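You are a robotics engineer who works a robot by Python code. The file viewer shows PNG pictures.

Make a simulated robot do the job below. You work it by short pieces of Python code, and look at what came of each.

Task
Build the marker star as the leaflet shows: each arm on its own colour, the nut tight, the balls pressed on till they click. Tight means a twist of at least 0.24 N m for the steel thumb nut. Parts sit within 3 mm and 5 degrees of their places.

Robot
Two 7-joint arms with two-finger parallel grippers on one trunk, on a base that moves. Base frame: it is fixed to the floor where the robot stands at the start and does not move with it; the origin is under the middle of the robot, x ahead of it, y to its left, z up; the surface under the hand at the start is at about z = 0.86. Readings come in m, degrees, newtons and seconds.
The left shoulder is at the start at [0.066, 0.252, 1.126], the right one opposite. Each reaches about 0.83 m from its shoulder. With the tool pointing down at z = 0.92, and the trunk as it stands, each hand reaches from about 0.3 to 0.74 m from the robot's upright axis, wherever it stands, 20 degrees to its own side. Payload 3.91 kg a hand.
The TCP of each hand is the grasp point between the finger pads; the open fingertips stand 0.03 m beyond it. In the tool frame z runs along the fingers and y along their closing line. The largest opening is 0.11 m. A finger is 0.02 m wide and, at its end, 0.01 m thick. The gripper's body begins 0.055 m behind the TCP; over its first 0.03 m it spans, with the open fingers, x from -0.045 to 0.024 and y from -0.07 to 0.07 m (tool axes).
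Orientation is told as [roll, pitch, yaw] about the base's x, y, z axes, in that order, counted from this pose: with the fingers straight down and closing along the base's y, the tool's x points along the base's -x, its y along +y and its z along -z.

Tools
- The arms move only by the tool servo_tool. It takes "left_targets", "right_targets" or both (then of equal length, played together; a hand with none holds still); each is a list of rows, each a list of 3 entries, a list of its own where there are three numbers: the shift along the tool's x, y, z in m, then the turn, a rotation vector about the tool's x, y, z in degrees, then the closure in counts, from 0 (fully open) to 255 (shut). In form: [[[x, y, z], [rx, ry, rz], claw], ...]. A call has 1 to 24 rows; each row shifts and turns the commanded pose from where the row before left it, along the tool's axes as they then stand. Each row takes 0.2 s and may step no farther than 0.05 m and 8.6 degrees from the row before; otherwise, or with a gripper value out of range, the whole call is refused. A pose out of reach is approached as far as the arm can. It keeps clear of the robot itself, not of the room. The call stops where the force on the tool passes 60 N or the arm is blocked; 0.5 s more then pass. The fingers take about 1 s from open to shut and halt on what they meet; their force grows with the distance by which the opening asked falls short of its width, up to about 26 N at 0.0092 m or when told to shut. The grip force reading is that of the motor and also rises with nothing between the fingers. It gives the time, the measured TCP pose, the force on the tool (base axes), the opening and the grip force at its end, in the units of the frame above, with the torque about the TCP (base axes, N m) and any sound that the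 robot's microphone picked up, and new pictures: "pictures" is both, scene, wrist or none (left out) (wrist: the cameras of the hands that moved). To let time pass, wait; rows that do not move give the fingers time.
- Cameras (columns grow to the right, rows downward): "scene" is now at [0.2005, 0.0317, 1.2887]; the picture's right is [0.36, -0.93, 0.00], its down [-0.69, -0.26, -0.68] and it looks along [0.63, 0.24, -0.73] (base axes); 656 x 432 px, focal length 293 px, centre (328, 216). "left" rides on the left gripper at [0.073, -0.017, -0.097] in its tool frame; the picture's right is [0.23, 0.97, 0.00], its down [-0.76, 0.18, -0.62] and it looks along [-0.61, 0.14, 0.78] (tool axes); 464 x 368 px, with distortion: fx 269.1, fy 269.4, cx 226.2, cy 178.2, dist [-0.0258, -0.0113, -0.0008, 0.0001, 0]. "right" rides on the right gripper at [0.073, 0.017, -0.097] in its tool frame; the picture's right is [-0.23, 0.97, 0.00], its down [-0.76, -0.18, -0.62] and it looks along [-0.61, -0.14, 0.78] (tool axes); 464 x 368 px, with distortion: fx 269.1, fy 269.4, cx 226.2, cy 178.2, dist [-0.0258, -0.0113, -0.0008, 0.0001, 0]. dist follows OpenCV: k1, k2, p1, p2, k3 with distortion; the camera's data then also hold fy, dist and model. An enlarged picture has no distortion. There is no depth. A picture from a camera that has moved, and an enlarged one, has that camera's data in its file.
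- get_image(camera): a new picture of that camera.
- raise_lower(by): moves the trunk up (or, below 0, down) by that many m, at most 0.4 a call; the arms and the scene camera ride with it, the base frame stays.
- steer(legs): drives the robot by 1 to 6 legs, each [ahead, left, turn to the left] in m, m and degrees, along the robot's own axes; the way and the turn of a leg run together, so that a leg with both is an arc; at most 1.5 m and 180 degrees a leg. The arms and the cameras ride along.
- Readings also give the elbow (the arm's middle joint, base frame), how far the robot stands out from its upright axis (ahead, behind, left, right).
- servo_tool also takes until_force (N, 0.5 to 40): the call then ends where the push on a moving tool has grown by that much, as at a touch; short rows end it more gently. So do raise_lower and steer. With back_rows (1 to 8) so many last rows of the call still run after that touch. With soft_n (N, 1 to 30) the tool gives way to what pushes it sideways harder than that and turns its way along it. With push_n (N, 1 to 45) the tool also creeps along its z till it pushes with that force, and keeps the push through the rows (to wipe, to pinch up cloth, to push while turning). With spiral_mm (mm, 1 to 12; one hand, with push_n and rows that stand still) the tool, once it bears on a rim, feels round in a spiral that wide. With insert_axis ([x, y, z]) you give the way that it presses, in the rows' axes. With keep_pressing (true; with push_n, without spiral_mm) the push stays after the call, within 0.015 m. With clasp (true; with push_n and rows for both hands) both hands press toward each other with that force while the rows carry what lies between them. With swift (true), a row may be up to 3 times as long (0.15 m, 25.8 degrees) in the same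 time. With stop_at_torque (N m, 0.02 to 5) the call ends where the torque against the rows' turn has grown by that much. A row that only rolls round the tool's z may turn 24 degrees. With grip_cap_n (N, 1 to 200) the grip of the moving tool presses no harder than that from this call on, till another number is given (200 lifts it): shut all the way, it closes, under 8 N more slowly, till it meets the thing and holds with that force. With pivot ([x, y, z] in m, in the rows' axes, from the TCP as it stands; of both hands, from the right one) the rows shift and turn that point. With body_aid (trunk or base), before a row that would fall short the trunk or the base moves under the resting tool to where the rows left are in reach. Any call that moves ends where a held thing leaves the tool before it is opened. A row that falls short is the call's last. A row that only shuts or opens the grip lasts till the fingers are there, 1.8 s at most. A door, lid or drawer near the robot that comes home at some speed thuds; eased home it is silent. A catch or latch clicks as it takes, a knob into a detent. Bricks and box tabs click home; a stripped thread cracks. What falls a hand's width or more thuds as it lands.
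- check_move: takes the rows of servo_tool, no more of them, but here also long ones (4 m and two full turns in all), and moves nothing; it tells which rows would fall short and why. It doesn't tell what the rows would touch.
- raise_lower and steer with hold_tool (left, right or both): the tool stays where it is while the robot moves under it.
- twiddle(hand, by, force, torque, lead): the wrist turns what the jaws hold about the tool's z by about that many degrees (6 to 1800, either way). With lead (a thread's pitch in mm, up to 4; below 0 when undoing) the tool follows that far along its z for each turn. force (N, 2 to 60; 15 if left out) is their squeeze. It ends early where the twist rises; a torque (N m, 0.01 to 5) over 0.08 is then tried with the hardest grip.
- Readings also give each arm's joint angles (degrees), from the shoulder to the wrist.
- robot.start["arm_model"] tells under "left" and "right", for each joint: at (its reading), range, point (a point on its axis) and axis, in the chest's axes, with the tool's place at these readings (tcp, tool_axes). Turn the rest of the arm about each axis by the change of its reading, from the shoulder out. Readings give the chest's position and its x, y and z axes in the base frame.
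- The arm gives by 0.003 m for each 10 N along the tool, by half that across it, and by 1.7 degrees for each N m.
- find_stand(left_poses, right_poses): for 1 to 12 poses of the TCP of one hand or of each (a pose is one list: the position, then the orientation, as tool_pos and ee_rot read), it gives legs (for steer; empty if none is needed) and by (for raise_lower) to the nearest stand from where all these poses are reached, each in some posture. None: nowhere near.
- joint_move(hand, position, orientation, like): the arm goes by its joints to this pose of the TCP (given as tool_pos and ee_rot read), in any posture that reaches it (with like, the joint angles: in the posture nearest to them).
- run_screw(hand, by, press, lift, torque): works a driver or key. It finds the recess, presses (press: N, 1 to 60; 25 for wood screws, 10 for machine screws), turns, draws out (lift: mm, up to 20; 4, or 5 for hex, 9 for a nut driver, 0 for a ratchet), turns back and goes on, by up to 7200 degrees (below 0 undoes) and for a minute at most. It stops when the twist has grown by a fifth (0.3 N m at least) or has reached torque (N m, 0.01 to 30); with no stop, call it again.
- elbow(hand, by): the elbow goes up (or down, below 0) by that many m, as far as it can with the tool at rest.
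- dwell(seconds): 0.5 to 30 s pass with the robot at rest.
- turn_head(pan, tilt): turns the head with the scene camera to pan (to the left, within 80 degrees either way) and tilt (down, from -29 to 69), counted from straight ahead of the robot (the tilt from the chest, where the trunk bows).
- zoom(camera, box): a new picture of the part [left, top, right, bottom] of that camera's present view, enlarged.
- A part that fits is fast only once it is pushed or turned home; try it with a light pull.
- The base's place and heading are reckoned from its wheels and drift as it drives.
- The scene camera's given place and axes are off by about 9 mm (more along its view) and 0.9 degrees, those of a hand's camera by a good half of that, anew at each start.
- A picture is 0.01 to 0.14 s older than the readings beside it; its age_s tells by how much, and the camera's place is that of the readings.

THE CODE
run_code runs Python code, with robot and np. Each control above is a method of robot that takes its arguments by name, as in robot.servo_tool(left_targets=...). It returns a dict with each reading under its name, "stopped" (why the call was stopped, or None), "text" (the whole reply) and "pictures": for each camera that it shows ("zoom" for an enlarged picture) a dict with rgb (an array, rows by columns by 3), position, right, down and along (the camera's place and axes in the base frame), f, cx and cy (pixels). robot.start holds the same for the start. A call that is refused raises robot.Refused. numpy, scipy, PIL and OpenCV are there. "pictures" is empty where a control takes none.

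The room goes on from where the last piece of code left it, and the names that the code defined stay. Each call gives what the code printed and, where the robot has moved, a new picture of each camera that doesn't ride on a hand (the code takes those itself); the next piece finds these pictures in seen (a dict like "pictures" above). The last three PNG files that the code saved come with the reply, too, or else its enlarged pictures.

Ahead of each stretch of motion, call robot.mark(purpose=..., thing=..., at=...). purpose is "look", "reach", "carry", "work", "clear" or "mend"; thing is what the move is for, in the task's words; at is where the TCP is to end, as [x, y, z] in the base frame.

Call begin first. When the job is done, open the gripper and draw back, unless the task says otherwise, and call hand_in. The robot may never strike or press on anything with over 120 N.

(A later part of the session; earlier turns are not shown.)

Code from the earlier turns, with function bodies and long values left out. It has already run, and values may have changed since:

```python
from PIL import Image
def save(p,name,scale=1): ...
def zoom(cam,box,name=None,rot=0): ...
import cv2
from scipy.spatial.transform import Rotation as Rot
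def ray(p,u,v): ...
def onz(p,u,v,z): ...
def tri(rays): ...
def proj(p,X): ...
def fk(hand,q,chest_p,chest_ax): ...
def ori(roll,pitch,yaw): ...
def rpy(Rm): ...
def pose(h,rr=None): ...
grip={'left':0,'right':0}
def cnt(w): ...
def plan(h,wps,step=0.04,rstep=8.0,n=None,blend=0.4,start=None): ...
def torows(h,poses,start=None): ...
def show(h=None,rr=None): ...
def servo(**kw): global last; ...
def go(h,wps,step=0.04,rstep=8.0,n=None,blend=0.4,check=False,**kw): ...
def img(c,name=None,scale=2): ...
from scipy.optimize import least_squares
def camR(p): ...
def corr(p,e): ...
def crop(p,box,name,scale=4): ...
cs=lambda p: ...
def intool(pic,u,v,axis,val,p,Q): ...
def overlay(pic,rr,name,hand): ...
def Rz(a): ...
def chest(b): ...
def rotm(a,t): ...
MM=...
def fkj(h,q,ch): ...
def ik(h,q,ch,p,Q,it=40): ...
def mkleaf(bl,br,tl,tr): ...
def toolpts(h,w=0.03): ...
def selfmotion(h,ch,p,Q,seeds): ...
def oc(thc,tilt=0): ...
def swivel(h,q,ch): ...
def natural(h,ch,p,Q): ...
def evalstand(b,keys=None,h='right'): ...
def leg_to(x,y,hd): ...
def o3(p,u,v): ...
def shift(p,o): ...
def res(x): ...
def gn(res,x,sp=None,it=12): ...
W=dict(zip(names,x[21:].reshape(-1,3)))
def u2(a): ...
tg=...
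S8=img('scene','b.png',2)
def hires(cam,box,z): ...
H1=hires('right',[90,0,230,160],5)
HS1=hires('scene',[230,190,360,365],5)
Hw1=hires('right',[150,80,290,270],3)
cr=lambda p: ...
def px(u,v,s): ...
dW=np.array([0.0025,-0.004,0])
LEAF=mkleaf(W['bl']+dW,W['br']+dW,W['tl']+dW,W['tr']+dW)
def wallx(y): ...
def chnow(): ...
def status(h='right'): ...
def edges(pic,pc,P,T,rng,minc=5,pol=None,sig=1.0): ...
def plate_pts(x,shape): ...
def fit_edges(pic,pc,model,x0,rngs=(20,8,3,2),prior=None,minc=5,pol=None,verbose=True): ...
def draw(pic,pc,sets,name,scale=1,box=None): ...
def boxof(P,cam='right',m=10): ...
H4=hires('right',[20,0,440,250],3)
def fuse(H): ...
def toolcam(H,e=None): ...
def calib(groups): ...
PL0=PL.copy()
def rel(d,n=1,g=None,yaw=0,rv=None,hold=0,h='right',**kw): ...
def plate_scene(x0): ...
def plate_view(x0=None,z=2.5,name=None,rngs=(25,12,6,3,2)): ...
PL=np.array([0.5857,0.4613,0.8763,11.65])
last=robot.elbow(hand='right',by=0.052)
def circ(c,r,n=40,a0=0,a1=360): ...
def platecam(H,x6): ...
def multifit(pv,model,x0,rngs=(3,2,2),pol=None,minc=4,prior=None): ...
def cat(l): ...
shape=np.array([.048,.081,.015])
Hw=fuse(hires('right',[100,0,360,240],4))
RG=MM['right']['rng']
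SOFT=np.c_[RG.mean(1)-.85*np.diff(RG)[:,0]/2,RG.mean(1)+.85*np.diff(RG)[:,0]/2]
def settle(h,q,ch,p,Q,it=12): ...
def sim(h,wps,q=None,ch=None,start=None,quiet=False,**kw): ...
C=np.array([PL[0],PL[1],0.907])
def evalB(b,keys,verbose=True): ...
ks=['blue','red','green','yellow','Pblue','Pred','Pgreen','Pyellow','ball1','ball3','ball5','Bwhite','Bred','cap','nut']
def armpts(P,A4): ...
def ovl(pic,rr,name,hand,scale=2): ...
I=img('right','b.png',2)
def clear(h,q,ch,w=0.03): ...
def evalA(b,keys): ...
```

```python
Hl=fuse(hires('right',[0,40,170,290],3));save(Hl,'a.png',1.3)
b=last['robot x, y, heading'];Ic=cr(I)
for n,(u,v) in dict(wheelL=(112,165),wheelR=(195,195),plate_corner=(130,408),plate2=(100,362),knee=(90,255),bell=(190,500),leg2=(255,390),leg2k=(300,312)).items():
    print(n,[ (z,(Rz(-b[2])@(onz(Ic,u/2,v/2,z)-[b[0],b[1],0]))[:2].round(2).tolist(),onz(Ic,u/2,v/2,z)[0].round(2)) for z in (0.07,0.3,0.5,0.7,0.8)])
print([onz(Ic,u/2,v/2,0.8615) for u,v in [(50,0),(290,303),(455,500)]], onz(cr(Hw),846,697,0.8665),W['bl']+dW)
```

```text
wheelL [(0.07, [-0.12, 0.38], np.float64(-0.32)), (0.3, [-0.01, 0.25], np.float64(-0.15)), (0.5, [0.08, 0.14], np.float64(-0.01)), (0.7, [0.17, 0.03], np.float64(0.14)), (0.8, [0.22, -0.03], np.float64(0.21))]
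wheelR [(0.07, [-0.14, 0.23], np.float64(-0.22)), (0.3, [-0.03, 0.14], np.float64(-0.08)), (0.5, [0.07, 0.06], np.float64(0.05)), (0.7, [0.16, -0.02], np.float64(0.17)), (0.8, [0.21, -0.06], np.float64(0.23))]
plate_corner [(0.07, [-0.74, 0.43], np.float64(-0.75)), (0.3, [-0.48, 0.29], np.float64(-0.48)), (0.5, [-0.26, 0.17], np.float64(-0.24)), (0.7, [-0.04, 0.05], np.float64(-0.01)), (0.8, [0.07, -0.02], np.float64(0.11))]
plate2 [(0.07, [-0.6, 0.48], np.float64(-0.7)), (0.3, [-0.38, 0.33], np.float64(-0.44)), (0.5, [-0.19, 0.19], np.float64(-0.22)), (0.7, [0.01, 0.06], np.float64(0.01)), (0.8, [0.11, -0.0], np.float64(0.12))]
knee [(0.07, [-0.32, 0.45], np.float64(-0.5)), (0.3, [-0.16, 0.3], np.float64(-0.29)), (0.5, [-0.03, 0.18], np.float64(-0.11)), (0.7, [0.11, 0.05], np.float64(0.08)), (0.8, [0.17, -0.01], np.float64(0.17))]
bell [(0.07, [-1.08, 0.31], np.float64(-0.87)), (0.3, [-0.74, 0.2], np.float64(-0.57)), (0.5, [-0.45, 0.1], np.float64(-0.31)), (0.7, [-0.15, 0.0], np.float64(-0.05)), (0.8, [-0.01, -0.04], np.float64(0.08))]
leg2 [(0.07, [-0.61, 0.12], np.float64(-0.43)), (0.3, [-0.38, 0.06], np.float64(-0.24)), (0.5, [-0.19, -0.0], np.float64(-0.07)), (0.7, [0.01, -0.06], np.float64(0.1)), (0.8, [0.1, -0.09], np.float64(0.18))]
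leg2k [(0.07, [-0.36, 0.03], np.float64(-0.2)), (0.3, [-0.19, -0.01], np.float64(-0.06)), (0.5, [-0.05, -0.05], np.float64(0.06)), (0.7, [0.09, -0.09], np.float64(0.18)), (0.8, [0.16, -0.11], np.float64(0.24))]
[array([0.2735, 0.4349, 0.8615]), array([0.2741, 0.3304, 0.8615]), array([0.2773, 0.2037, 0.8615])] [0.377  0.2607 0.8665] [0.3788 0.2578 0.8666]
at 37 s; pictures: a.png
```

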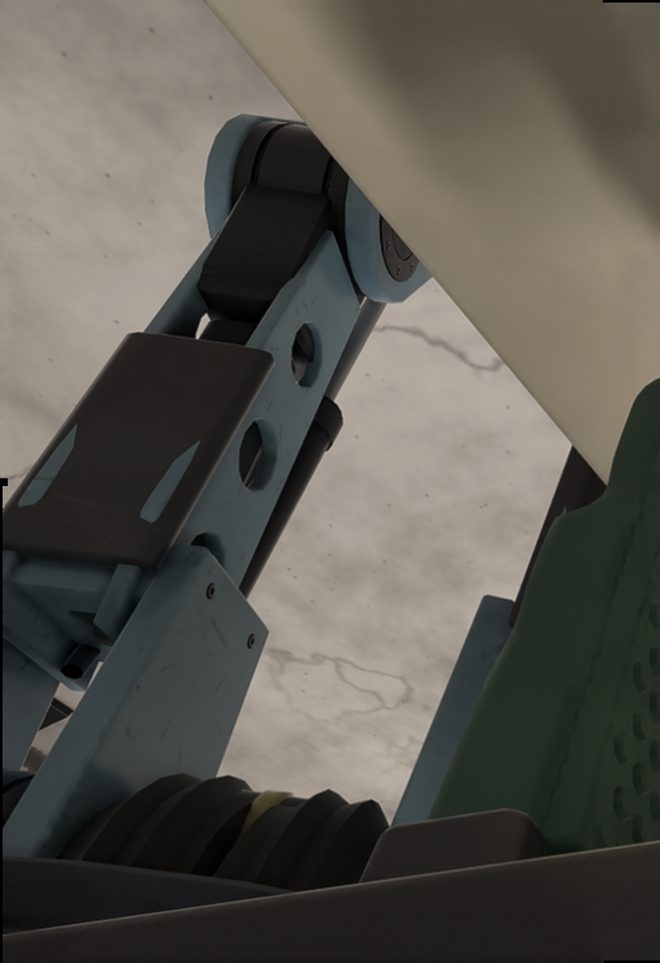

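```python
def armpts(P,A4):
    u=(P[4]-P[5]);u/=np.linalg.norm(u)
    o=[np.r_[P[5]+u*s,r] for s,r in [(0.03,.04),(.06,.04),(.095,.055),(.11,.052),(.13,.05),(.15,.05),(.17,.047),(.19,.041),(.21,.04),(.23,.043),(.25,.046),(.27,.046)]]
    o+=[np.r_[P[3],.058]]+[np.r_[P[1]+(P[3]-P[1])*s,.052] for s in np.linspace(0,.9,10)]
    return np.array(o)
def seg(a,b,n=12,m=.06):
    a=np.array(a,float);b=np.array(b,float);s=np.linspace(m,1-m,n)[:,None];return a+(b-a)*s,np.tile((b-a)/np.linalg.norm(b-a),(n,1))
def bar_local(L,hw=.008,rh=.0034,e0=.011):
    return cat([circ([0,0,0],rh,28),circ([.036,0,0],rh,28),seg([-e0,-hw,0],[L,-hw,0],30,.02),seg([L,hw,0],[-e0,hw,0],30,.02),seg([-e0,hw,0],[-e0,-hw,0],8,.1)])
def bar_pts(x,L,**kw):
    P,T=bar_local(L,**kw);M=Rz(x[3])
    if len(x)>4: M=M@Rot.from_euler('y',x[4],degrees=True).as_matrix()
    return P@M.T+x[:3],T@M.T
def bar_init(pc,h1,h2,z):
    a=onz(pc,*h1,z);b=onz(pc,*h2,z);d=b-a;print('spacing',np.linalg.norm(d));return np.r_[a,np.degrees(np.arctan2(d[1],d[0]))]
x0=bar_init(cr(Hw),(525,571),(472,364),.871)
xw,e=fit_edges(Hw,cr(Hw),lambda x:bar_pts(x[:4],.085,hw=x[4],rh=x[5],e0=x[6]),np.r_[x0,.008,.0034,.011],rngs=(10,5,3,2))
draw(Hw,cr(Hw),[(bar_pts(xw[:4],.085,hw=xw[4],rh=xw[5],e0=xw[6])[0],(255,0,0))],'a.png')
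robot.mark(purpose="reach",thing="the white arm",at=[0.3405,0.332,0.893])
last=robot.steer(legs=[leg_to(0.072,0.22,41)],hold_tool='right');show('right');status();print(last['robot x, y, heading'])
Hw2=fuse(hires('right',[100,0,360,240],4))
xw2,e=fit_edges(Hw2,cr(Hw2),lambda x:bar_pts(x[:4],.085,hw=xw[4],rh=xw[5],e0=xw[6]),xw[:4],rngs=(25,15,8,4,2))
draw(Hw2,cr(Hw2),[(bar_pts(xw2[:4],.085,hw=xw[4],rh=xw[5],e0=xw[6])[0],(255,0,0))],'b.png')
```

```text
spacing 0.03608726030275495
  fit n 121 of 124 rms 0.12 [ 0.3355  0.3145  0.8709 76.9138  0.008   0.0034  0.0099]
right pos [0.3404, 0.3347, 0.9348] rot [-0.3, 0.0, -103.2] F [-0.6, -0.1, -0.6] T [0.01, 0.0, -0.03] w 0.0354 gf 0.1 q [101.2, 25.1, -120.0, 126.3, -105.4, 65.2, 67.9] elb [0.5497, 0.153, 1.2566]
 t 38.7 stopped None []
 clear(arm-leaf,tool-leaf,wall) [0.045 0.061 0.176] swivel 72 chest [0.0565 0.2132 1.2596]
[0.0685, 0.222, 41.0]
  fit n 121 of 124 rms 0.12 [ 0.3357  0.3147  0.872  76.8799]
at 39 s; pictures: scene, a.png, b.png
```

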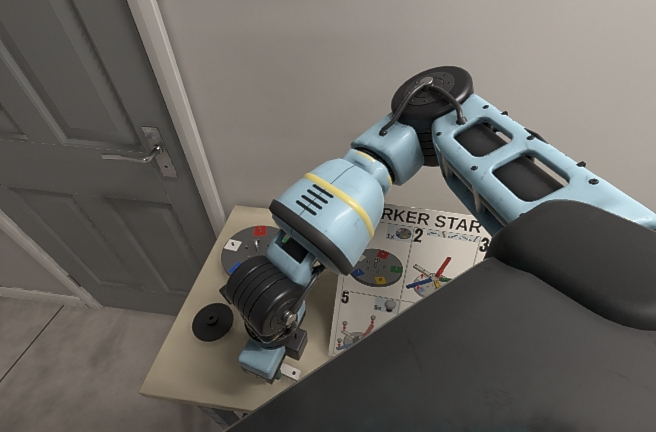

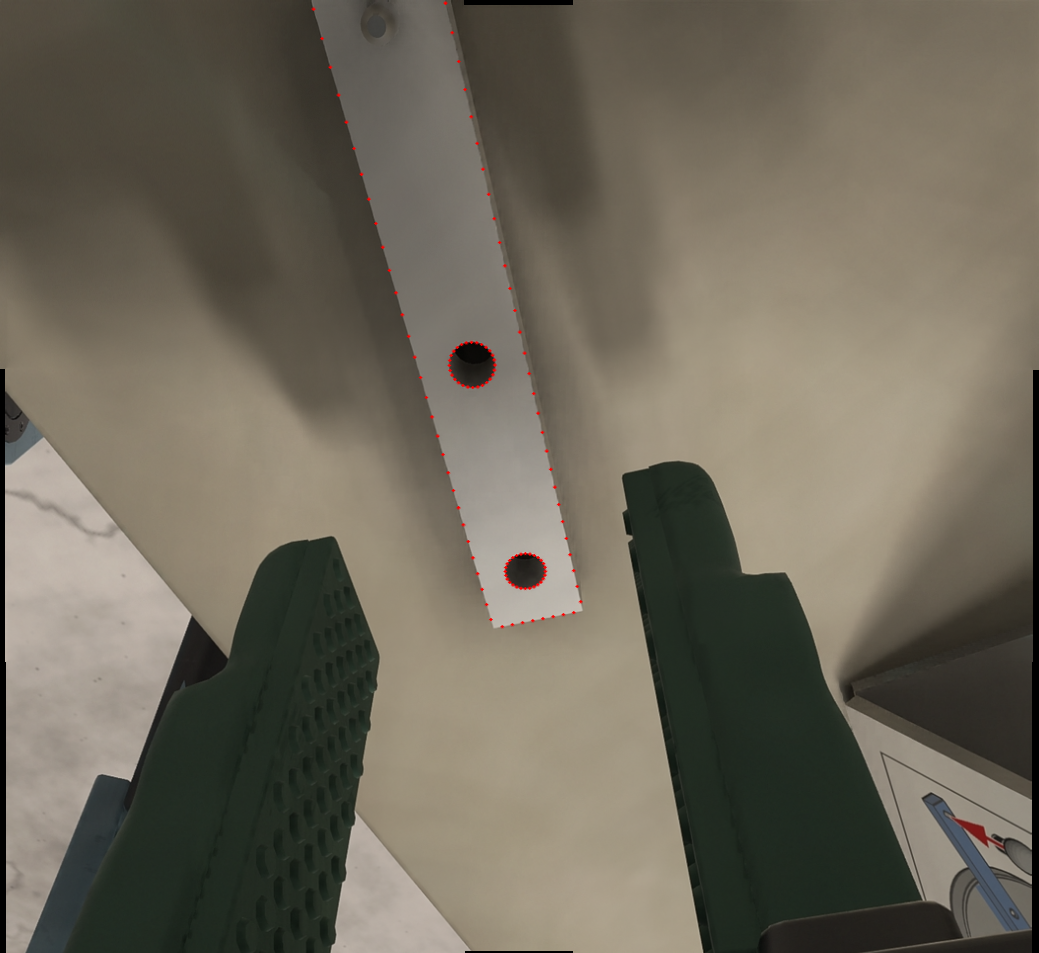

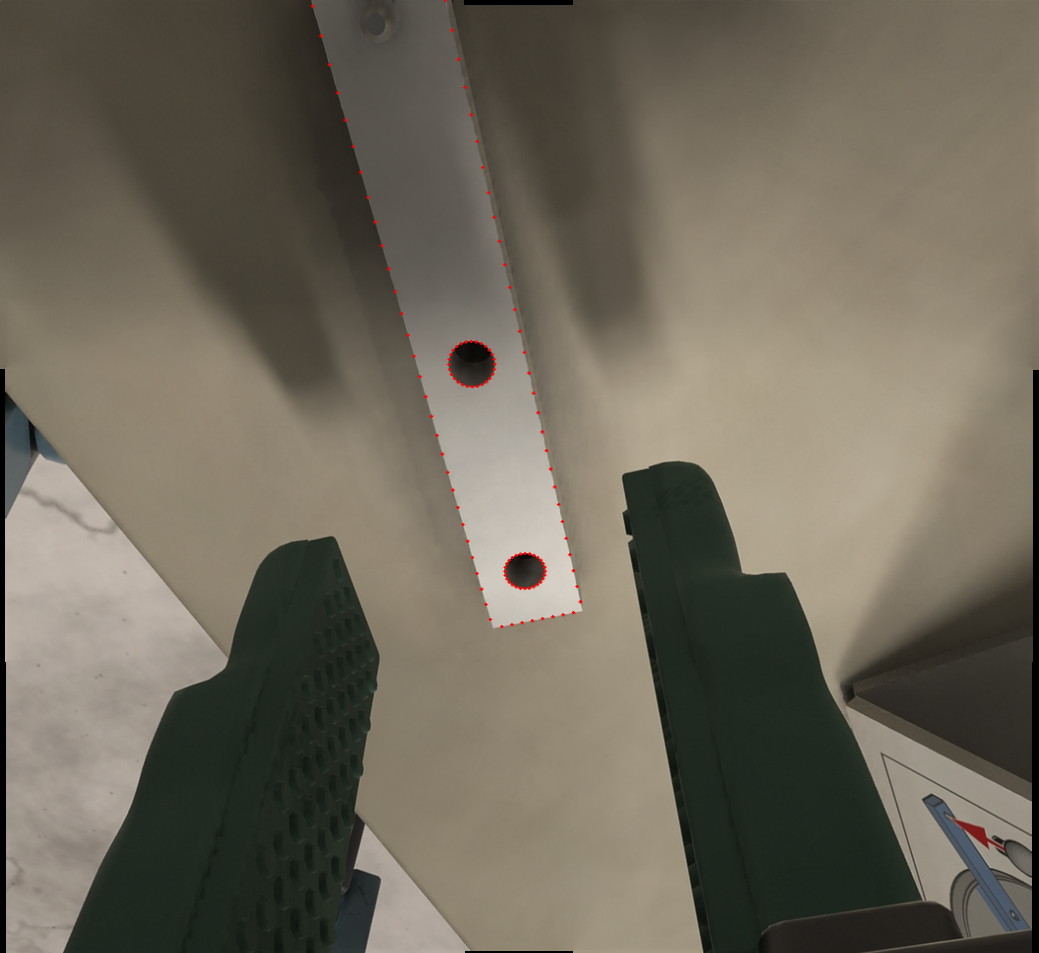

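```python
def bar_local(L,hw=.008,rh=.0034,e0=.010):
    return cat([circ([0,0,0],rh,28),circ([.036,0,0],rh,28),seg([-e0,-hw,0],[L,-hw,0],30,.02),seg([L,hw,0],[-e0,hw,0],30,.02),seg([-e0,hw,0],[-e0,-hw,0],8,.1)])
th=multifit([(Hw2,cr(Hw2))],lambda x:circ(xw2[:3]+.036*u2(xw2[3])-[0,0,x[0]],.0034,12,xw2[3]+180-40,xw2[3]+180+40),[.010])
last=robot.elbow(hand='right',by=0.025);show('right');status()
g=xw2[:3]+.018*u2(xw2[3]);g[2]=0.8715+0.022
wp=[(g,oc(xw2[3]),cnt(.028))]
q,c,er=sim('right',wp,step=.02)
if c[0]>0.015:
    go('right',wp,step=.02);status()
    Hw3=fuse(hires('right',[120,0,330,220],4))
    xw3,e=fit_edges(Hw3,cr(Hw3),lambda x:bar_pts(x[:4],.075),xw2[:4],rngs=(15,8,4,2))
    p,Q=Hw3['tool'];print('in tool',Q.T@(xw3[:3]-p))
    draw(Hw3,cr(Hw3),[(e[0][e[2]],(255,0,0))],'b.png')
```

```text
n 12 of 12 med 0.05 [0.01015]
right pos [0.3409, 0.334, 0.934] rot [-0.3, 0.0, -103.2] F [-0.7, 0.1, 0.2] T [-0.02, 0.02, 0.02] w 0.0354 gf 0.2 q [106.5, 22.1, -125.4, 126.5, -103.7, 59.4, 69.8] elb [0.5423, 0.1657, 1.2861]
 t 39.6 stopped None []
 clear(arm-leaf,tool-leaf,wall) [0.058 0.06  0.181] swivel 65 chest [0.0575 0.2128 1.259 ]
 sim rows 4 min clear [0.027 0.041 0.18 ] at [3 3 1] end q [  99.   22. -125.  123. -111.   61.   70.] sw 69 err 0.0001
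right pos [0.3388, 0.3331, 0.8929] rot [0.2, 0.0, -103.2] F [0.2, 0.3, 0.4] T [-0.01, -0.02, 0.03] w 0.029 gf 0.0 q [100.9, 20.5, -127.8, 123.1, -110.0, 58.5, 71.6] elb [0.5418, 0.1717, 1.2532]
 t 40.9 stopped None ["right joints allow a turn about the tool's z of: [110.0, -250.0]"]
 clear(arm-leaf,tool-leaf,wall) [0.035 0.042 0.184] swivel 66 chest [0.0573 0.2131 1.259 ]
  fit n 124 of 124 rms 0.44 [ 0.3356  0.3141  0.8709 76.8443]
in tool [-0.0182  0.0006  0.0219]
at 41 s; pictures: scene, b.png
```

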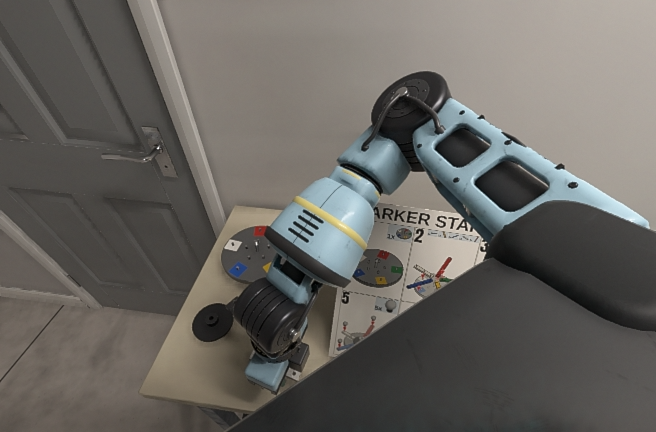

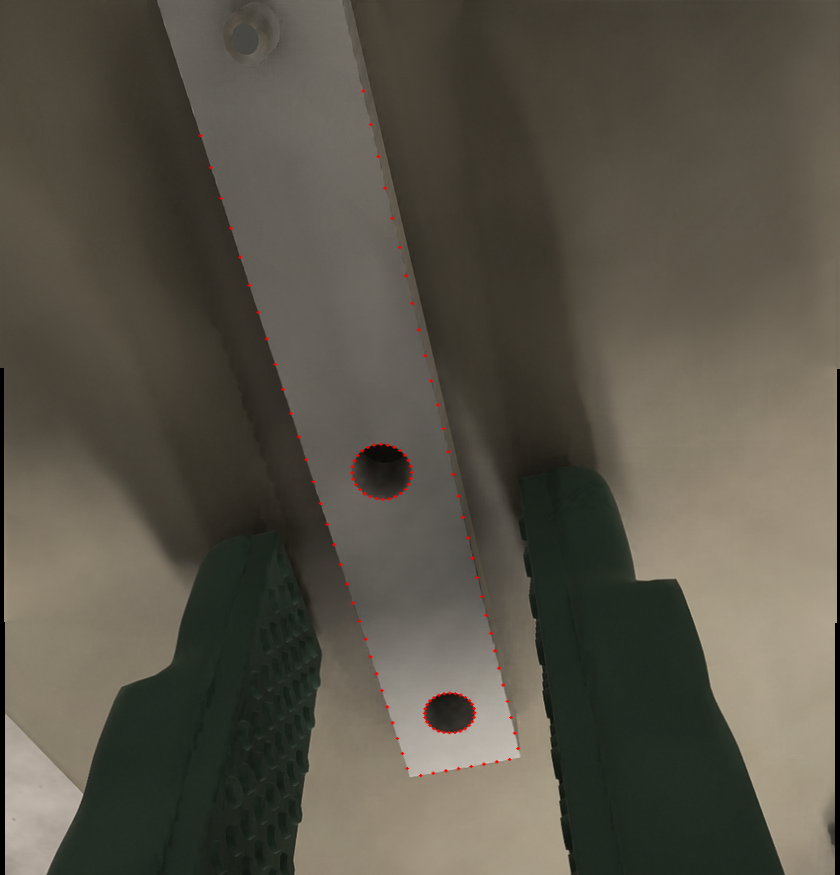

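```python
def shut(g=255,h='right',**kw):
    servo(**{h+'_targets':[[[0,0,0],[0,0,0],g]]},**kw);show(h)
shut()
def place_pose(k,s,side,dz):
    a=PL[3]+72*k;return PL[:3]+(.028+s)*u2(a)+[0,0,.032+dz],oc(a if side>0 else a+180)
pp,Qp=place_pose(1,.018,1,.014)
robot.mark(purpose="carry",thing="the white arm",at=(pp-[0,0,.014]).round(4).tolist())
p,Q=pose('right')
wp=[(p+[0,0.005,.075],None,None),([pp[0],pp[1],.975],Qp,None),(pp,Qp,None)]
sim('right',wp);go('right',wp,step=.035);status()
F0=np.diag([1.,-1,-1])   # tool frame with z up
def upcam(H):
    q=toolcam(H)
    for k in('position','right','down','along'):q[k]=F0@q[k]
    return q
def measure_bar(k,s,side,L,z=4,name='a.png',xb0=None):
    H=fuse(hires('right',[0,0,464,250],z));pc=upcam(H);p,Q=H['tool'];M=Q@F0
    x0=np.r_[-side*s,0,-.022,0 if side>0 else 180,0] if xb0 is None else xb0
    xb,eb=fit_edges(H,pc,lambda x:bar_pts(x,L),x0,rngs=(14,8,4,2,2),prior=np.array([.002,.002,.001,1,.7]))
    x6,ep=fit_edges(H,cr(H),lambda x:plate_pts(x,shape),np.r_[PL,0,0],rngs=(25,12,6,3,2),prior=np.array([.005,.005,.003,1,.4,.4])/3)
    Mp=Rot.from_rotvec(np.radians([x6[4],x6[5],0])).as_matrix()
    pin=[x6[:3]+Mp@(r*u2(x6[3]+72*k)+[0,0,.008]) for r in(.028,.064)]
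    Mb=Rz(xb[3])@Rot.from_euler('y',xb[4],degrees=True).as_matrix()
    hol=[p+M@(xb[:3]+Mb@[r,0,-.010]) for r in(0,.036)]
    d=[a-b for a,b in zip(pin,hol)];an=lambda v:np.degrees(np.arctan2(v[1],v[0]))
    dy=(an(pin[1]-pin[0])-an(hol[1]-hol[0])+180)%360-180
    mid=(hol[0]+hol[1])/2;dp=(pin[0]+pin[1])/2-(p+Rz(dy)@(mid-p))
    print('  pin-hole mm',(d[0]*1000).round(2),(d[1]*1000).round(2),'dp',(dp*1000).round(2),'dyaw',round(dy,2))
    if name: draw(H,pc,[(eb[0][eb[2]],(255,0,0)),(ep[0][ep[2]],(255,0,255))],name,.75)
    return dp,dy,xb,x6,H,ep
dp,dy,xb,x6,H,ep=measure_bar(1,.018,1,.075)
```

```text
right pos [0.3389, 0.3332, 0.8931] rot [0.3, 0.2, -103.1] F [-0.3, 0.3, -0.1] T [0.02, -0.01, 0.02] w 0.015 gf 26.1 q [100.9, 20.6, -127.8, 123.1, -110.0, 58.5, 71.5] elb [0.5418, 0.1717, 1.2532]
 t 41.4 stopped None ["right joints allow a turn about the tool's z of: [110.0, -250.0]"]
 sim rows 12 min clear [0.038 0.053 0.12 ] at [11  0 11] end q [  94.   10. -115.   49.  -76.   68.   -5.] sw 68 err 0.0001
right pos [0.5924, 0.5074, 0.9219] rot [-0.3, -0.4, -96.5] F [0.4, -0.3, -0.5] T [-0.03, 0.0, -0.02] w 0.0149 gf 26.0 q [93.8, 9.6, -114.9, 48.7, -75.4, 68.4, -5.4] elb [0.5068, 0.2294, 1.2183]
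 t 44.6 stopped None ["right joints allow a turn about the tool's z of: [180.0, -160.0]"]
 clear(arm-leaf,tool-leaf,wall) [0.037 0.208 0.117] swivel 68 chest [0.0572 0.2129 1.2592]
  fit n 72 of 124 rms 0.54 [-0.0162 -0.0007 -0.0193 -0.6777 -2.2882]
  fit n 175 of 280 rms 0.39 [ 0.5853  0.4626  0.878  11.6545 -0.0867 -0.1464]
  pin-hole mm [-2.72 -0.3  -6.71] [-3.25 -0.22 -7.98] dp [-2.96 -0.28 -7.35] dyaw 0.85
at 45 s; pictures: scene, a.png
```

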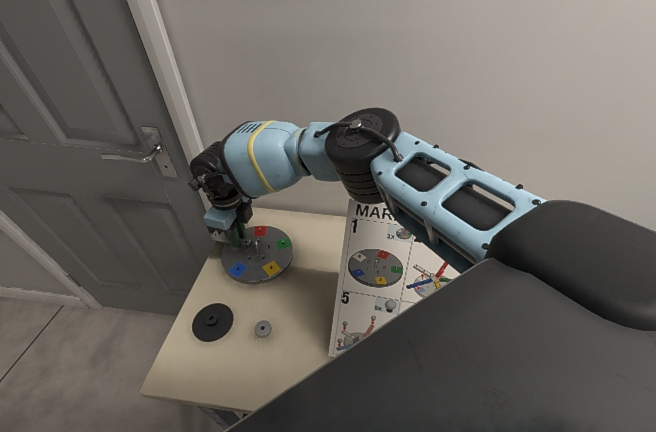

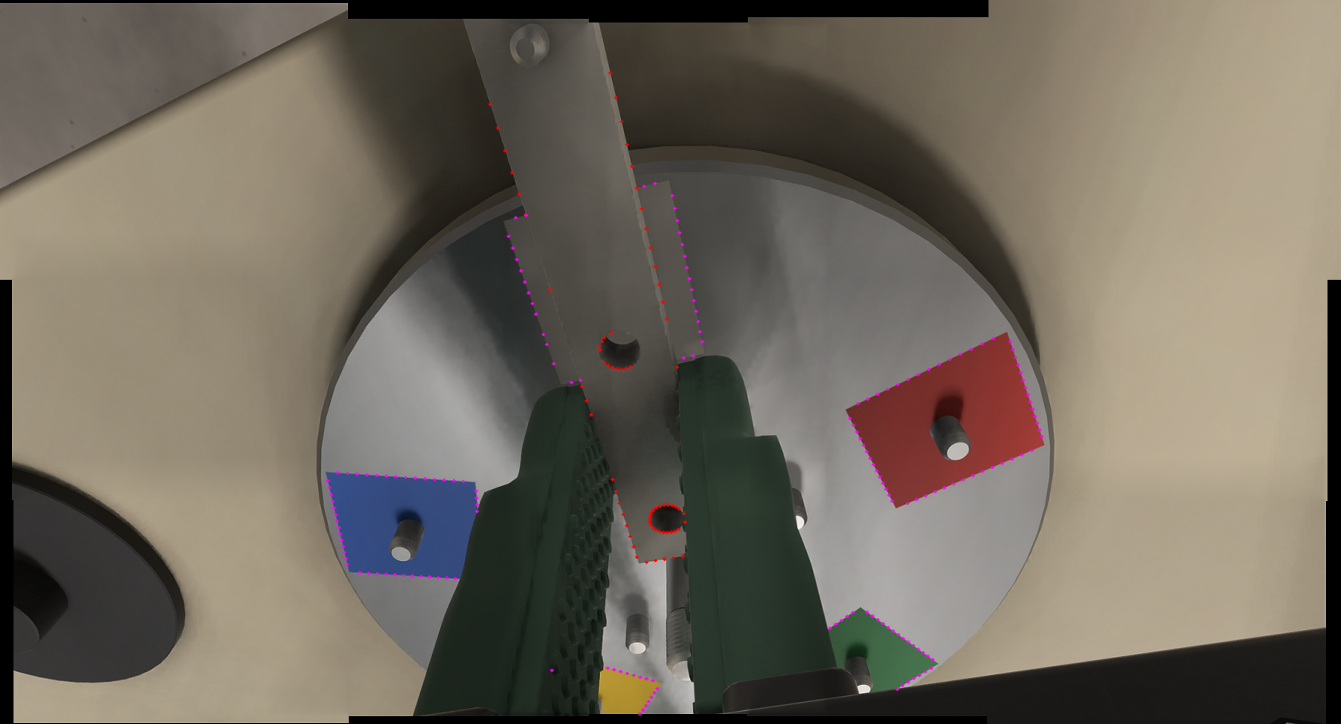

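```python
def sub(PT,idx): return PT[0][idx],PT[1][idx]
def fit_bar_in_tool(H,x0,L):
    pc=upcam(H)
    xb,eb=fit_edges(H,pc,lambda x:sub(bar_pts(x,L),slice(0,56)),x0,rngs=(10,6,3,2),prior=np.array([.001,.001,.0002,.5,.1]),pol=np.ones(3)/1.7,minc=2,verbose=False)
    xb2,eb2=fit_edges(H,pc,lambda x:sub(bar_pts(x,L),slice(0,56)),x0,rngs=(10,6,3,2),prior=np.array([.001,.001,.0002,.5,.1]),pol=-np.ones(3)/1.7,minc=2,verbose=False)
    if eb2[2].sum()>eb[2].sum(): xb,eb=xb2,eb2
    print('  holes only',eb[2].sum(),xb)
    return fit_edges(H,pc,lambda x:bar_pts(x,L),xb,rngs=(2,2),prior=np.array([.001,.001,.0005,.5,.3]),minc=2)
def measure_bar(k,s,side,L,z=4,name='a.png',xb0=None,H=None):
    H=H or fuse(hires('right',[0,0,464,250],z));pc=upcam(H);p,Q=H['tool'];M=Q@F0
    x0=np.r_[-side*s,0,-.022,0 if side>0 else 180,0] if xb0 is None else xb0
    xb,eb=fit_bar_in_tool(H,x0,L)
    x6,ep=fit_edges(H,cr(H),lambda x:plate_pts(x,shape),np.r_[PL,0,0],rngs=(25,12,6,3,2),prior=np.array([.005,.005,.003,1,.4,.4])/3)
    Mp=Rot.from_rotvec(np.radians([x6[4],x6[5],0])).as_matrix()
    pin=[x6[:3]+Mp@(r*u2(x6[3]+72*k)+[0,0,.008]) for r in(.028,.064)]
    Mb=Rz(xb[3])@Rot.from_euler('y',xb[4],degrees=True).as_matrix()
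    hol=[p+M@(xb[:3]+Mb@[r,0,-.010]) for r in(0,.036)]
    d=[a-b for a,b in zip(pin,hol)];an=lambda v:np.degrees(np.arctan2(v[1],v[0]))
    dy=(an(pin[1]-pin[0])-an(hol[1]-hol[0])+180)%360-180
    mid=(hol[0]+hol[1])/2;dp=(pin[0]+pin[1])/2-(p+Rz(dy)@(mid-p))
    print('  pin-hole mm',(d[0]*1000).round(2),(d[1]*1000).round(2),'dp',(dp*1000).round(2),'dyaw',round(dy,2))
    if name: draw(H,pc,[(eb[0][eb[2]],(255,0,0)),(ep[0][ep[2]],(255,0,255))],name,.75)
    return dp,dy,xb,x6,H,ep
dp,dy,xb,x6,H,ep=measure_bar(1,.018,1,.075,H=H)
dp,dy,xb,x6,H,ep=measure_bar(1,.018,1,.075,z=3)
```

```text
holes only 51 [-0.0183 -0.0002 -0.0221 -0.0458  0.5487]
  fit n 98 of 124 rms 0.47 [-0.018  -0.0002 -0.0218 -0.0745  0.1743]
  fit n 175 of 280 rms 0.39 [ 0.5853  0.4626  0.878  11.6545 -0.0867 -0.1464]
  pin-hole mm [-1.94  1.93 -4.2 ] [-2.08  1.94 -3.93] dp [-2.01  1.93 -4.07] dyaw 0.24
  holes only 52 [-0.0187 -0.0001 -0.0226  0.0334  1.1625]
  fit n 98 of 124 rms 0.46 [-0.0182 -0.0002 -0.022  -0.0875  0.276 ]
  fit n 172 of 280 rms 0.32 [ 0.5853  0.4626  0.878  11.6455 -0.1035 -0.1438]
  pin-hole mm [-1.86  2.09 -4.  ] [-2.01  2.11 -3.68] dp [-1.93  2.1  -3.84] dyaw 0.24
at 45 s; pictures: a.png
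```

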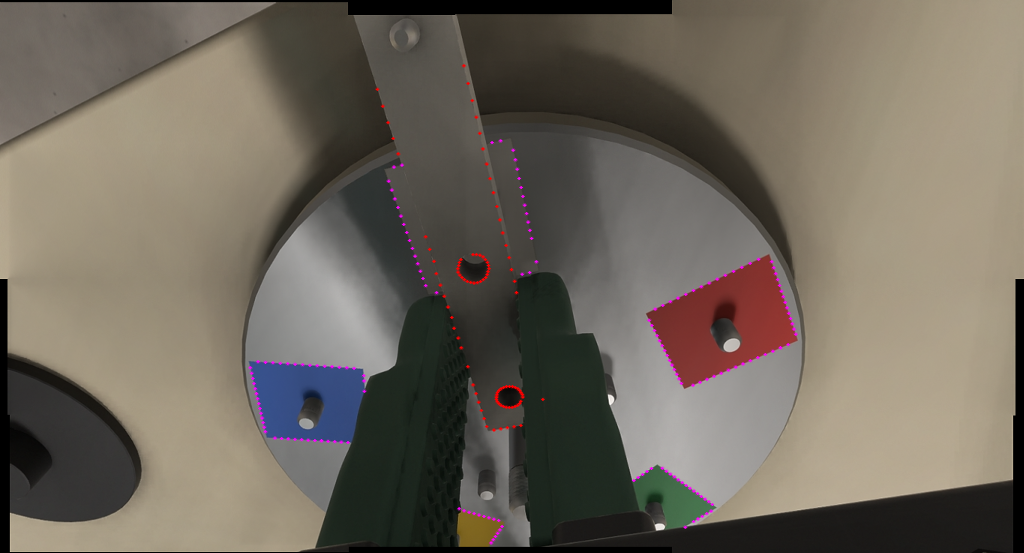

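```python
PL=np.r_[x6[:2],0.877,x6[3]]
rel([-0.002,0.002,-0.0012],n=1,yaw=.24,hold=1)
dp,dy,xb,x6,H,ep=measure_bar(1,.018,1,.075,z=3)
```

```text
right pos [0.5892, 0.5071, 0.9198] rot [-0.3, -0.2, -95.9] F [-0.5, 0.1, -1.2] T [0.0, 0.02, 0.0] w 0.0149 gf 25.4 q [93.7, 9.2, -114.9, 48.6, -75.5, 68.3, -5.7] elb [0.505, 0.2333, 1.2178]
 t 45.1 stopped None ["right joints allow a turn about the tool's z of: [180.0, -160.0]"]
  holes only 53 [-0.0189 -0.0001 -0.0228  0.0802  1.3471]
  fit n 101 of 124 rms 0.43 [-0.0182 -0.0002 -0.0221 -0.0817  0.2415]
  fit n 158 of 280 rms 0.31 [ 0.5856  0.4611  0.8774 11.6702 -0.0286 -0.1049]
  pin-hole mm [ 0.67  0.52 -2.42] [ 0.87  0.5  -2.1 ] dp [ 0.77  0.51 -2.26] dyaw -0.33
at 45 s; pictures: scene, a.png
```

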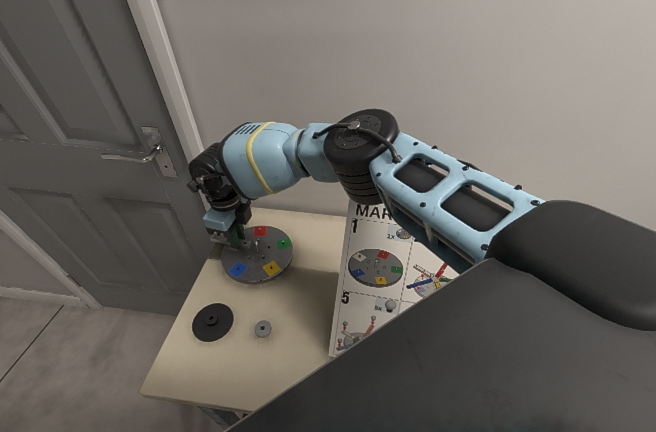

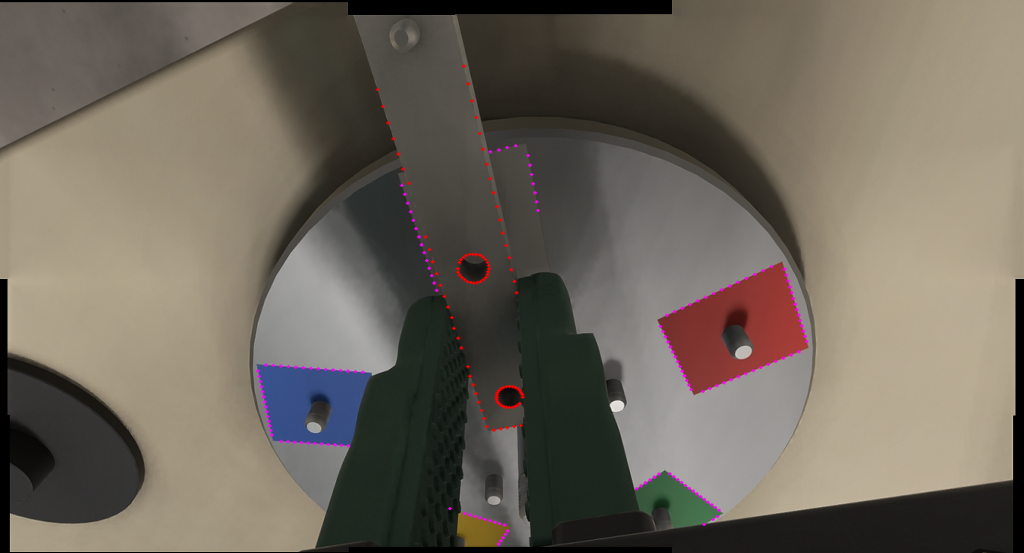

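```python
def steps(ds,h='right',yaw0=0,**kw):
    """ds: list of (delta world, grip or None)"""
    p,Q=pose(h);poses=[];Q1=Rz(yaw0)@Q;g=grip[h]
    for d,gg in ds:
        p=p+np.array(d);g=g if gg is None else gg;poses.append((p,Q1,g))
    servo(**{h+'_targets':torows(h,poses)},**kw);show(h);return last
steps([([.0006,.0004,-.0005],None)]+[([0,0,-.002],None)]*6,yaw0=-.2,until_force=6)
dp,dy,xb,x6,H,ep=measure_bar(1,.018,1,.075,z=3)
```

```text
right pos [0.5899, 0.508, 0.9092] rot [-0.2, -0.2, -95.9] F [-0.6, -2.4, -0.1] T [-0.03, -0.03, -0.01] w 0.0149 gf 26.3 q [92.3, 8.3, -114.9, 46.4, -75.7, 67.9, -6.6] elb [0.5004, 0.2378, 1.2102]
 t 47.3 stopped stopped in row 7 (right hand): the force on the tool changed by as much as was asked; the commanded pose now lies on the row's line, as far along as the tool got ["right joints allow a turn about the tool's z of: [180.0, -160.0]", "stopped in row 7 (right hand): the force on the tool changed by as much as was asked; the commanded pose now lies on the row's line, as far along as the tool got"]
  holes only 34 [-0.018  -0.0002 -0.0217 -0.2158  0.0512]
  fit n 93 of 124 rms 0.37 [-0.0181 -0.0002 -0.0219 -0.0593  0.212 ]
  fit n 136 of 280 rms 0.29 [ 0.586   0.4618  0.8769 11.7487 -0.0225 -0.1666]
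  pin-hole mm [ 0.1  -0.39  7.81] [ 0.28 -0.41  8.13] dp [ 0.19 -0.4   7.97] dyaw -0.29
at 47 s; pictures: scene, a.png
```

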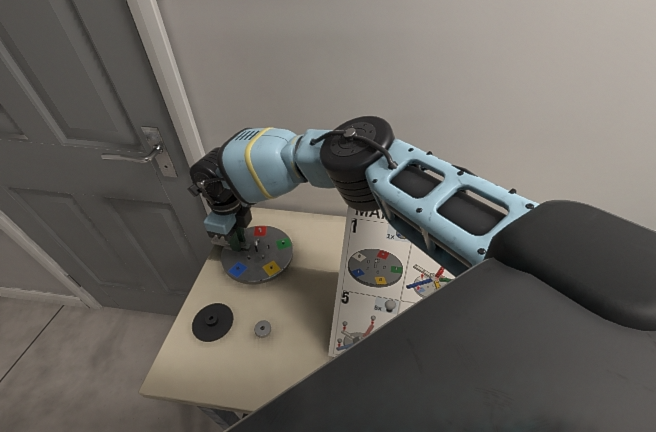

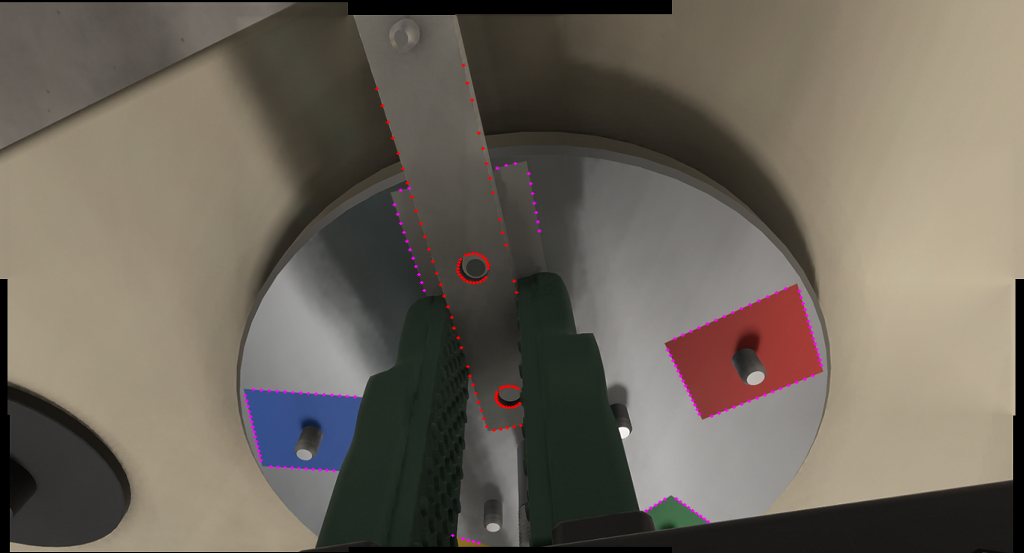

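```python
PL=np.array([0.5857,0.4618,0.877,11.7])
def release(w=.026,up=.055,thing=''):
    p,Q=pose('right');robot.mark(purpose="clear",thing=thing,at=(p+[0,0,up]).round(4).tolist())
    steps([([0,0,0],cnt(w)),([0,0,.008],None),([0,0,(up-.008)*.5],None),([0,0,(up-.008)*.5],None)])
release(thing="the white arm");status()
Hc=fuse(hires('right',[100,0,400,230],3));save(Hc,'a.png')
gb=np.array([0.690,0.119,0.8935])
wp=[([0.645,0.39,1.0],oc(100),None),([0.675,0.19,0.99],oc(108),cnt(.034)),(gb+[0,0,.04],oc(108),None)]
sim('right',wp+[(gb,None,cnt(.028))]);go('right',wp+[(gb,None,None)],check=True)
```

```text
right pos [0.5902, 0.5097, 0.9658] rot [-0.2, -0.2, -96.3] F [0.1, -0.1, -0.6] T [-0.01, -0.02, 0.0] w 0.0259 gf 0.1 q [98.2, 11.1, -113.6, 52.9, -75.0, 71.7, -3.4] elb [0.5101, 0.2259, 1.2455]
 t 48.7 stopped None ["right joints allow a turn about the tool's z of: [180.0, -170.0]"]
 clear(arm-leaf,tool-leaf,wall) [0.062 0.211 0.12 ] swivel 68 chest [0.057  0.2127 1.2592]
 sim rows 13 min clear [0.065 0.075 0.029] at [12  8 12] end q [ 101.   69. -125.   91.  -89.   58.  -45.] sw 65 err 0.0
13 every row is in reach
at 49 s; pictures: scene, a.png
```

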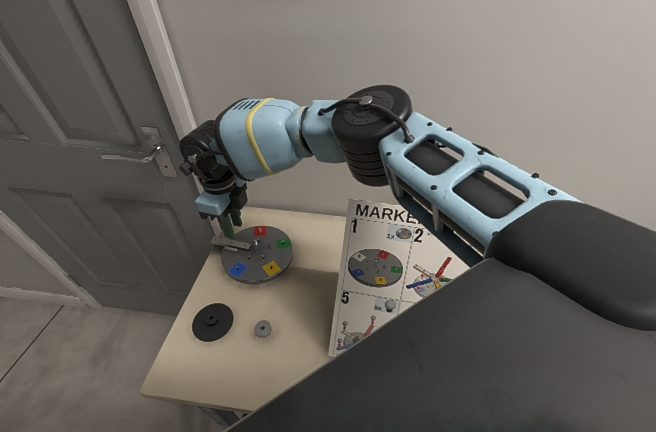

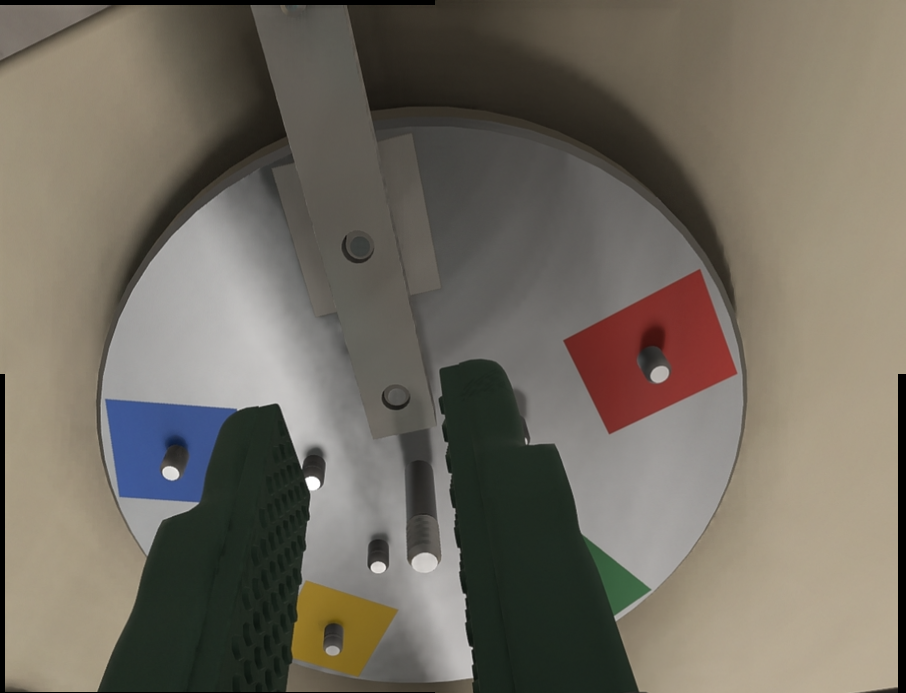

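```python
robot.mark(purpose="reach",thing="the blue arm",at=gb.tolist())
go('right',wp);status()
Hb=fuse(hires('right',[0,0,464,260],3));save(Hb,'a.png')
xbl,e=fit_edges(Hb,cr(Hb),lambda x:bar_pts(x,.08),[0.696,0.102,.8715,107.9],rngs=(30,15,8,4,2),prior=np.array([.01,.01,.0002,2]))
draw(Hb,cr(Hb),[(bar_pts(xbl,.08)[0],(255,0,0))],'a.png')
```

```text
right pos [0.6905, 0.1177, 0.9332] rot [-0.1, 0.2, -72.0] F [-0.6, 0.6, -0.2] T [0.04, 0.01, 0.0] w 0.0348 gf 0.0 q [105.7, 72.1, -123.0, 94.5, -89.5, 63.9, -45.6] elb [0.5356, -0.113, 1.2564]
 t 51.4 stopped None ["right joints allow a turn about the tool's z of: [210.0, -120.0]"]
 clear(arm-leaf,tool-leaf,wall) [0.072 0.083 0.029] swivel 69 chest [0.0574 0.2131 1.2589]
  fit n 91 of 124 rms 0.44 [  0.6902   0.0973   0.8707 106.2346]
at 51 s; pictures: scene, a.png
```

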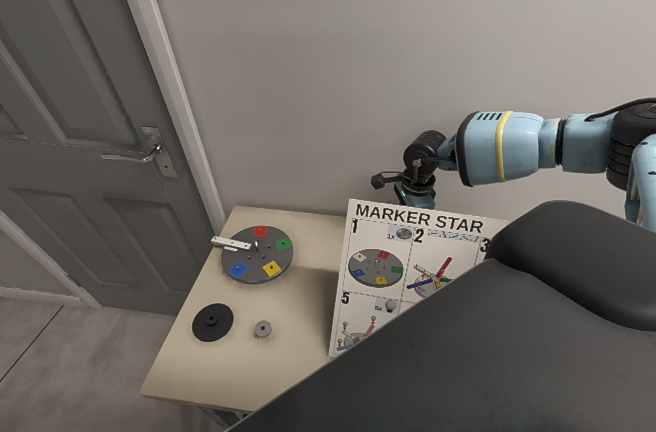

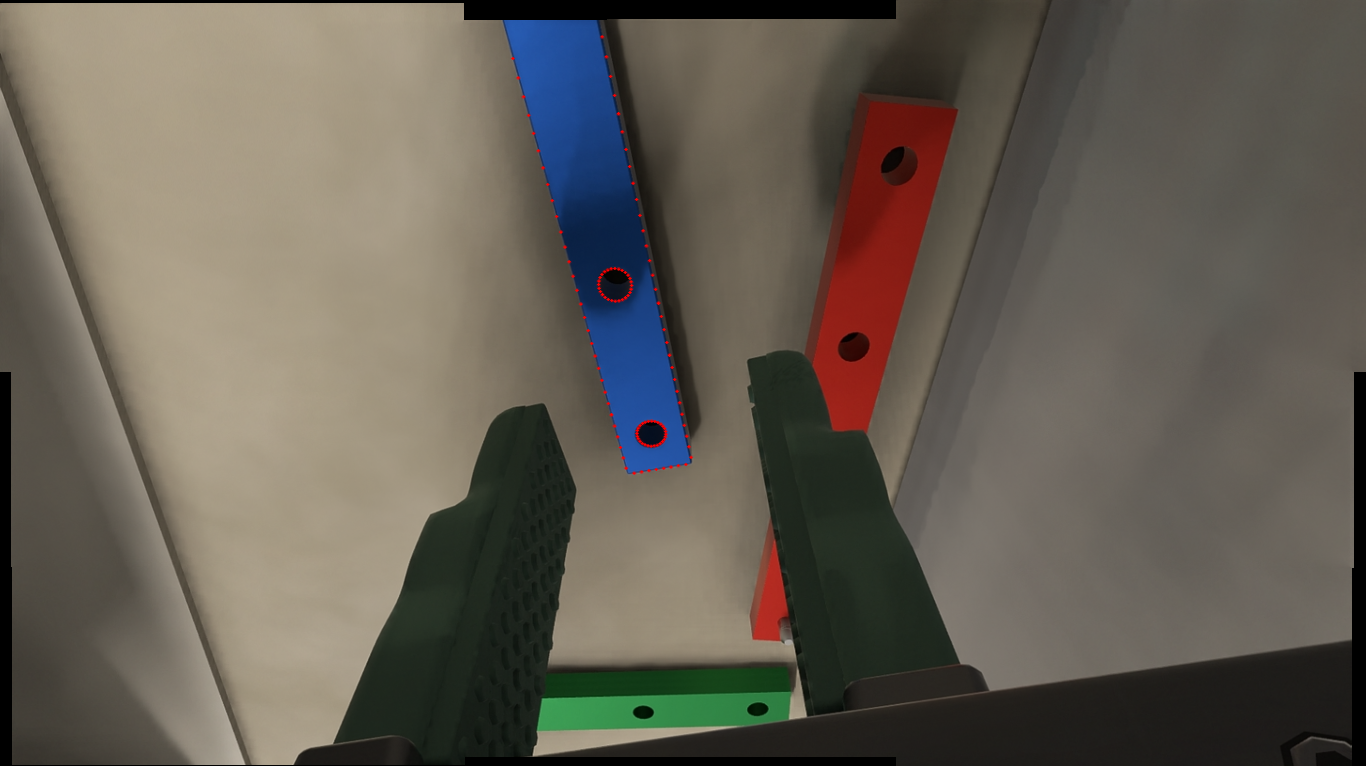

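```python
def fit_bar_table(H,h1,h2,L):
    pc=cr(H);x0=bar_init(pc,h1,h2,.8713)
    x,e=fit_edges(H,pc,lambda x:sub(bar_pts(x,L),slice(0,56)),x0,rngs=(4,2),prior=np.array([.003,.003,.0002,2]),minc=2,verbose=False)
    return fit_edges(H,pc,lambda x:bar_pts(x,L),x,rngs=(3,2),prior=np.array([.003,.003,.0005,2]),minc=3)[0]
xbl=fit_bar_table(Hb,(651,434),(615,285),.08)
xrd=fit_bar_table(Hb,(899,165),(854,346),.05)
xgr=bar_init(cr(Hb),(758,709),(643,712),.8713);print(xgr)
old=np.array([[.6286,.469],W['wh1'][:2],W['b1'][:2]-[.001,0],W['r2'][:2]-[.0015,0],W['g1'][:2]-[.0012,-.001]])
new=np.array([PL0[:2],xw3[:2],xbl[:2],(xrd[:3]+.036*u2(xrd[3]))[:2],xgr[:2]])
so=least_squares(lambda o:(old@Rz(o[2])[:2,:2].T+o[:2]-new).ravel(),[0,0,0]);print(so.x,so.fun)
o2n=lambda X:Rz(so_map[2])@X+[so_map[0],so_map[1],0]
so_map=so.x.copy()
WN={k:o2n(v) for k,v in W.items()}
for k in('tl','tr','bl','br','tc2','tc3','y1','y2','ball1','ball5','nut','cap'):print(k,WN[k])
LEAF=mkleaf(WN['bl'],WN['br'],WN['tl'],WN['tr'])
print('table edge',onz(cr(Hb),1046,10,.8613),onz(cr(Hb),895,500,.8613),onz(cr(H1),*px(709,1152,1.5),.8613),onz(cr(H1),*px(10,697,1.5),.8613),onz(cr(H4),1106,5,.8613),onz(cr(H4),1029,660,.8613))
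print('red end',onz(cr(Hb),753,639,.8713))
A=[];b=[]
for pc,u,v in [(cs(HS1),*px(322,140,1.3)),(cs(HS1),*px(307,5,1.3)),(cr(Hw1),*px(182,805,1.5)),(cr(Hw1),*px(286,350,1.5))]:
    o,d=ray(pc,u,v); n=np.array([-d[1],d[0]]);n/=np.linalg.norm(n);A.append(n);b.append(n@o[:2])
xx=np.linalg.lstsq(np.array(A),np.array(b),rcond=None)[0];print('frame',xx,np.array(A)@xx-b)
print('door bottom',[onz(cr(Hw1),*px(u,v,1.5),0.005) for u,v in [(410,75),(690,290)]])
print('key',tri([ray(cr(Hw1),*px(500,728,1.5)),ray(cs(S8),*px(465,305,2))]))
```

```text
spacing 0.035957336624239535
  fit n 91 of 124 rms 0.44 [  0.6902   0.0972   0.8707 106.2341]
spacing 0.03608734300085343
  fit n 120 of 124 rms 0.25 [  0.732    0.1591   0.8717 -89.8509]
spacing 0.036331388164474815
[   0.7312    0.0007    0.8713 -172.5061]
[-0.0038 -0.0001 -0.6605] [ 0.0008 -0.0006 -0.0007 -0.0001 -0.0005  0.0002 -0.      0.0004  0.0005
  0.0001]
tl [0.5257 0.2524 1.1267]
tr [ 0.5092 -0.1673  1.1265]
bl [0.3755 0.2574 0.8666]
br [ 0.3602 -0.1613  0.8633]
tc2 [0.7435 0.5791 0.8622]
tc3 [ 0.7639 -0.2576  0.8615]
y1 [ 0.6767 -0.146   0.8689]
y2 [ 0.688  -0.1115  0.8688]
ball1 [ 0.4829 -0.2165  0.8861]
ball5 [ 0.6588 -0.2127  0.8879]
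nut [0.4048 0.3924 0.8756]
cap [0.4063 0.4969 0.8798]
table edge [0.7542 0.1844 0.8613] [0.7565 0.077  0.8613] [0.7444 0.5828 0.8613] [0.7485 0.3902 0.8613] [0.7482 0.497  0.8613] [0.7523 0.2911 0.8613]
red end [0.7247 0.0317 0.8713]
frame [0.7557 0.6321] [-0.0007  0.0007 -0.0002  0.0002]
door bottom [array([0.7607, 0.7022, 0.005 ]), array([0.7514, 1.1107, 0.005 ])]
key (array([0.7542, 0.7568, 0.9674]), [np.float64(0.000853574986330975), np.float64(0.0008535749863307207)])
at 51 s; pictures: none, as the robot has not moved
```

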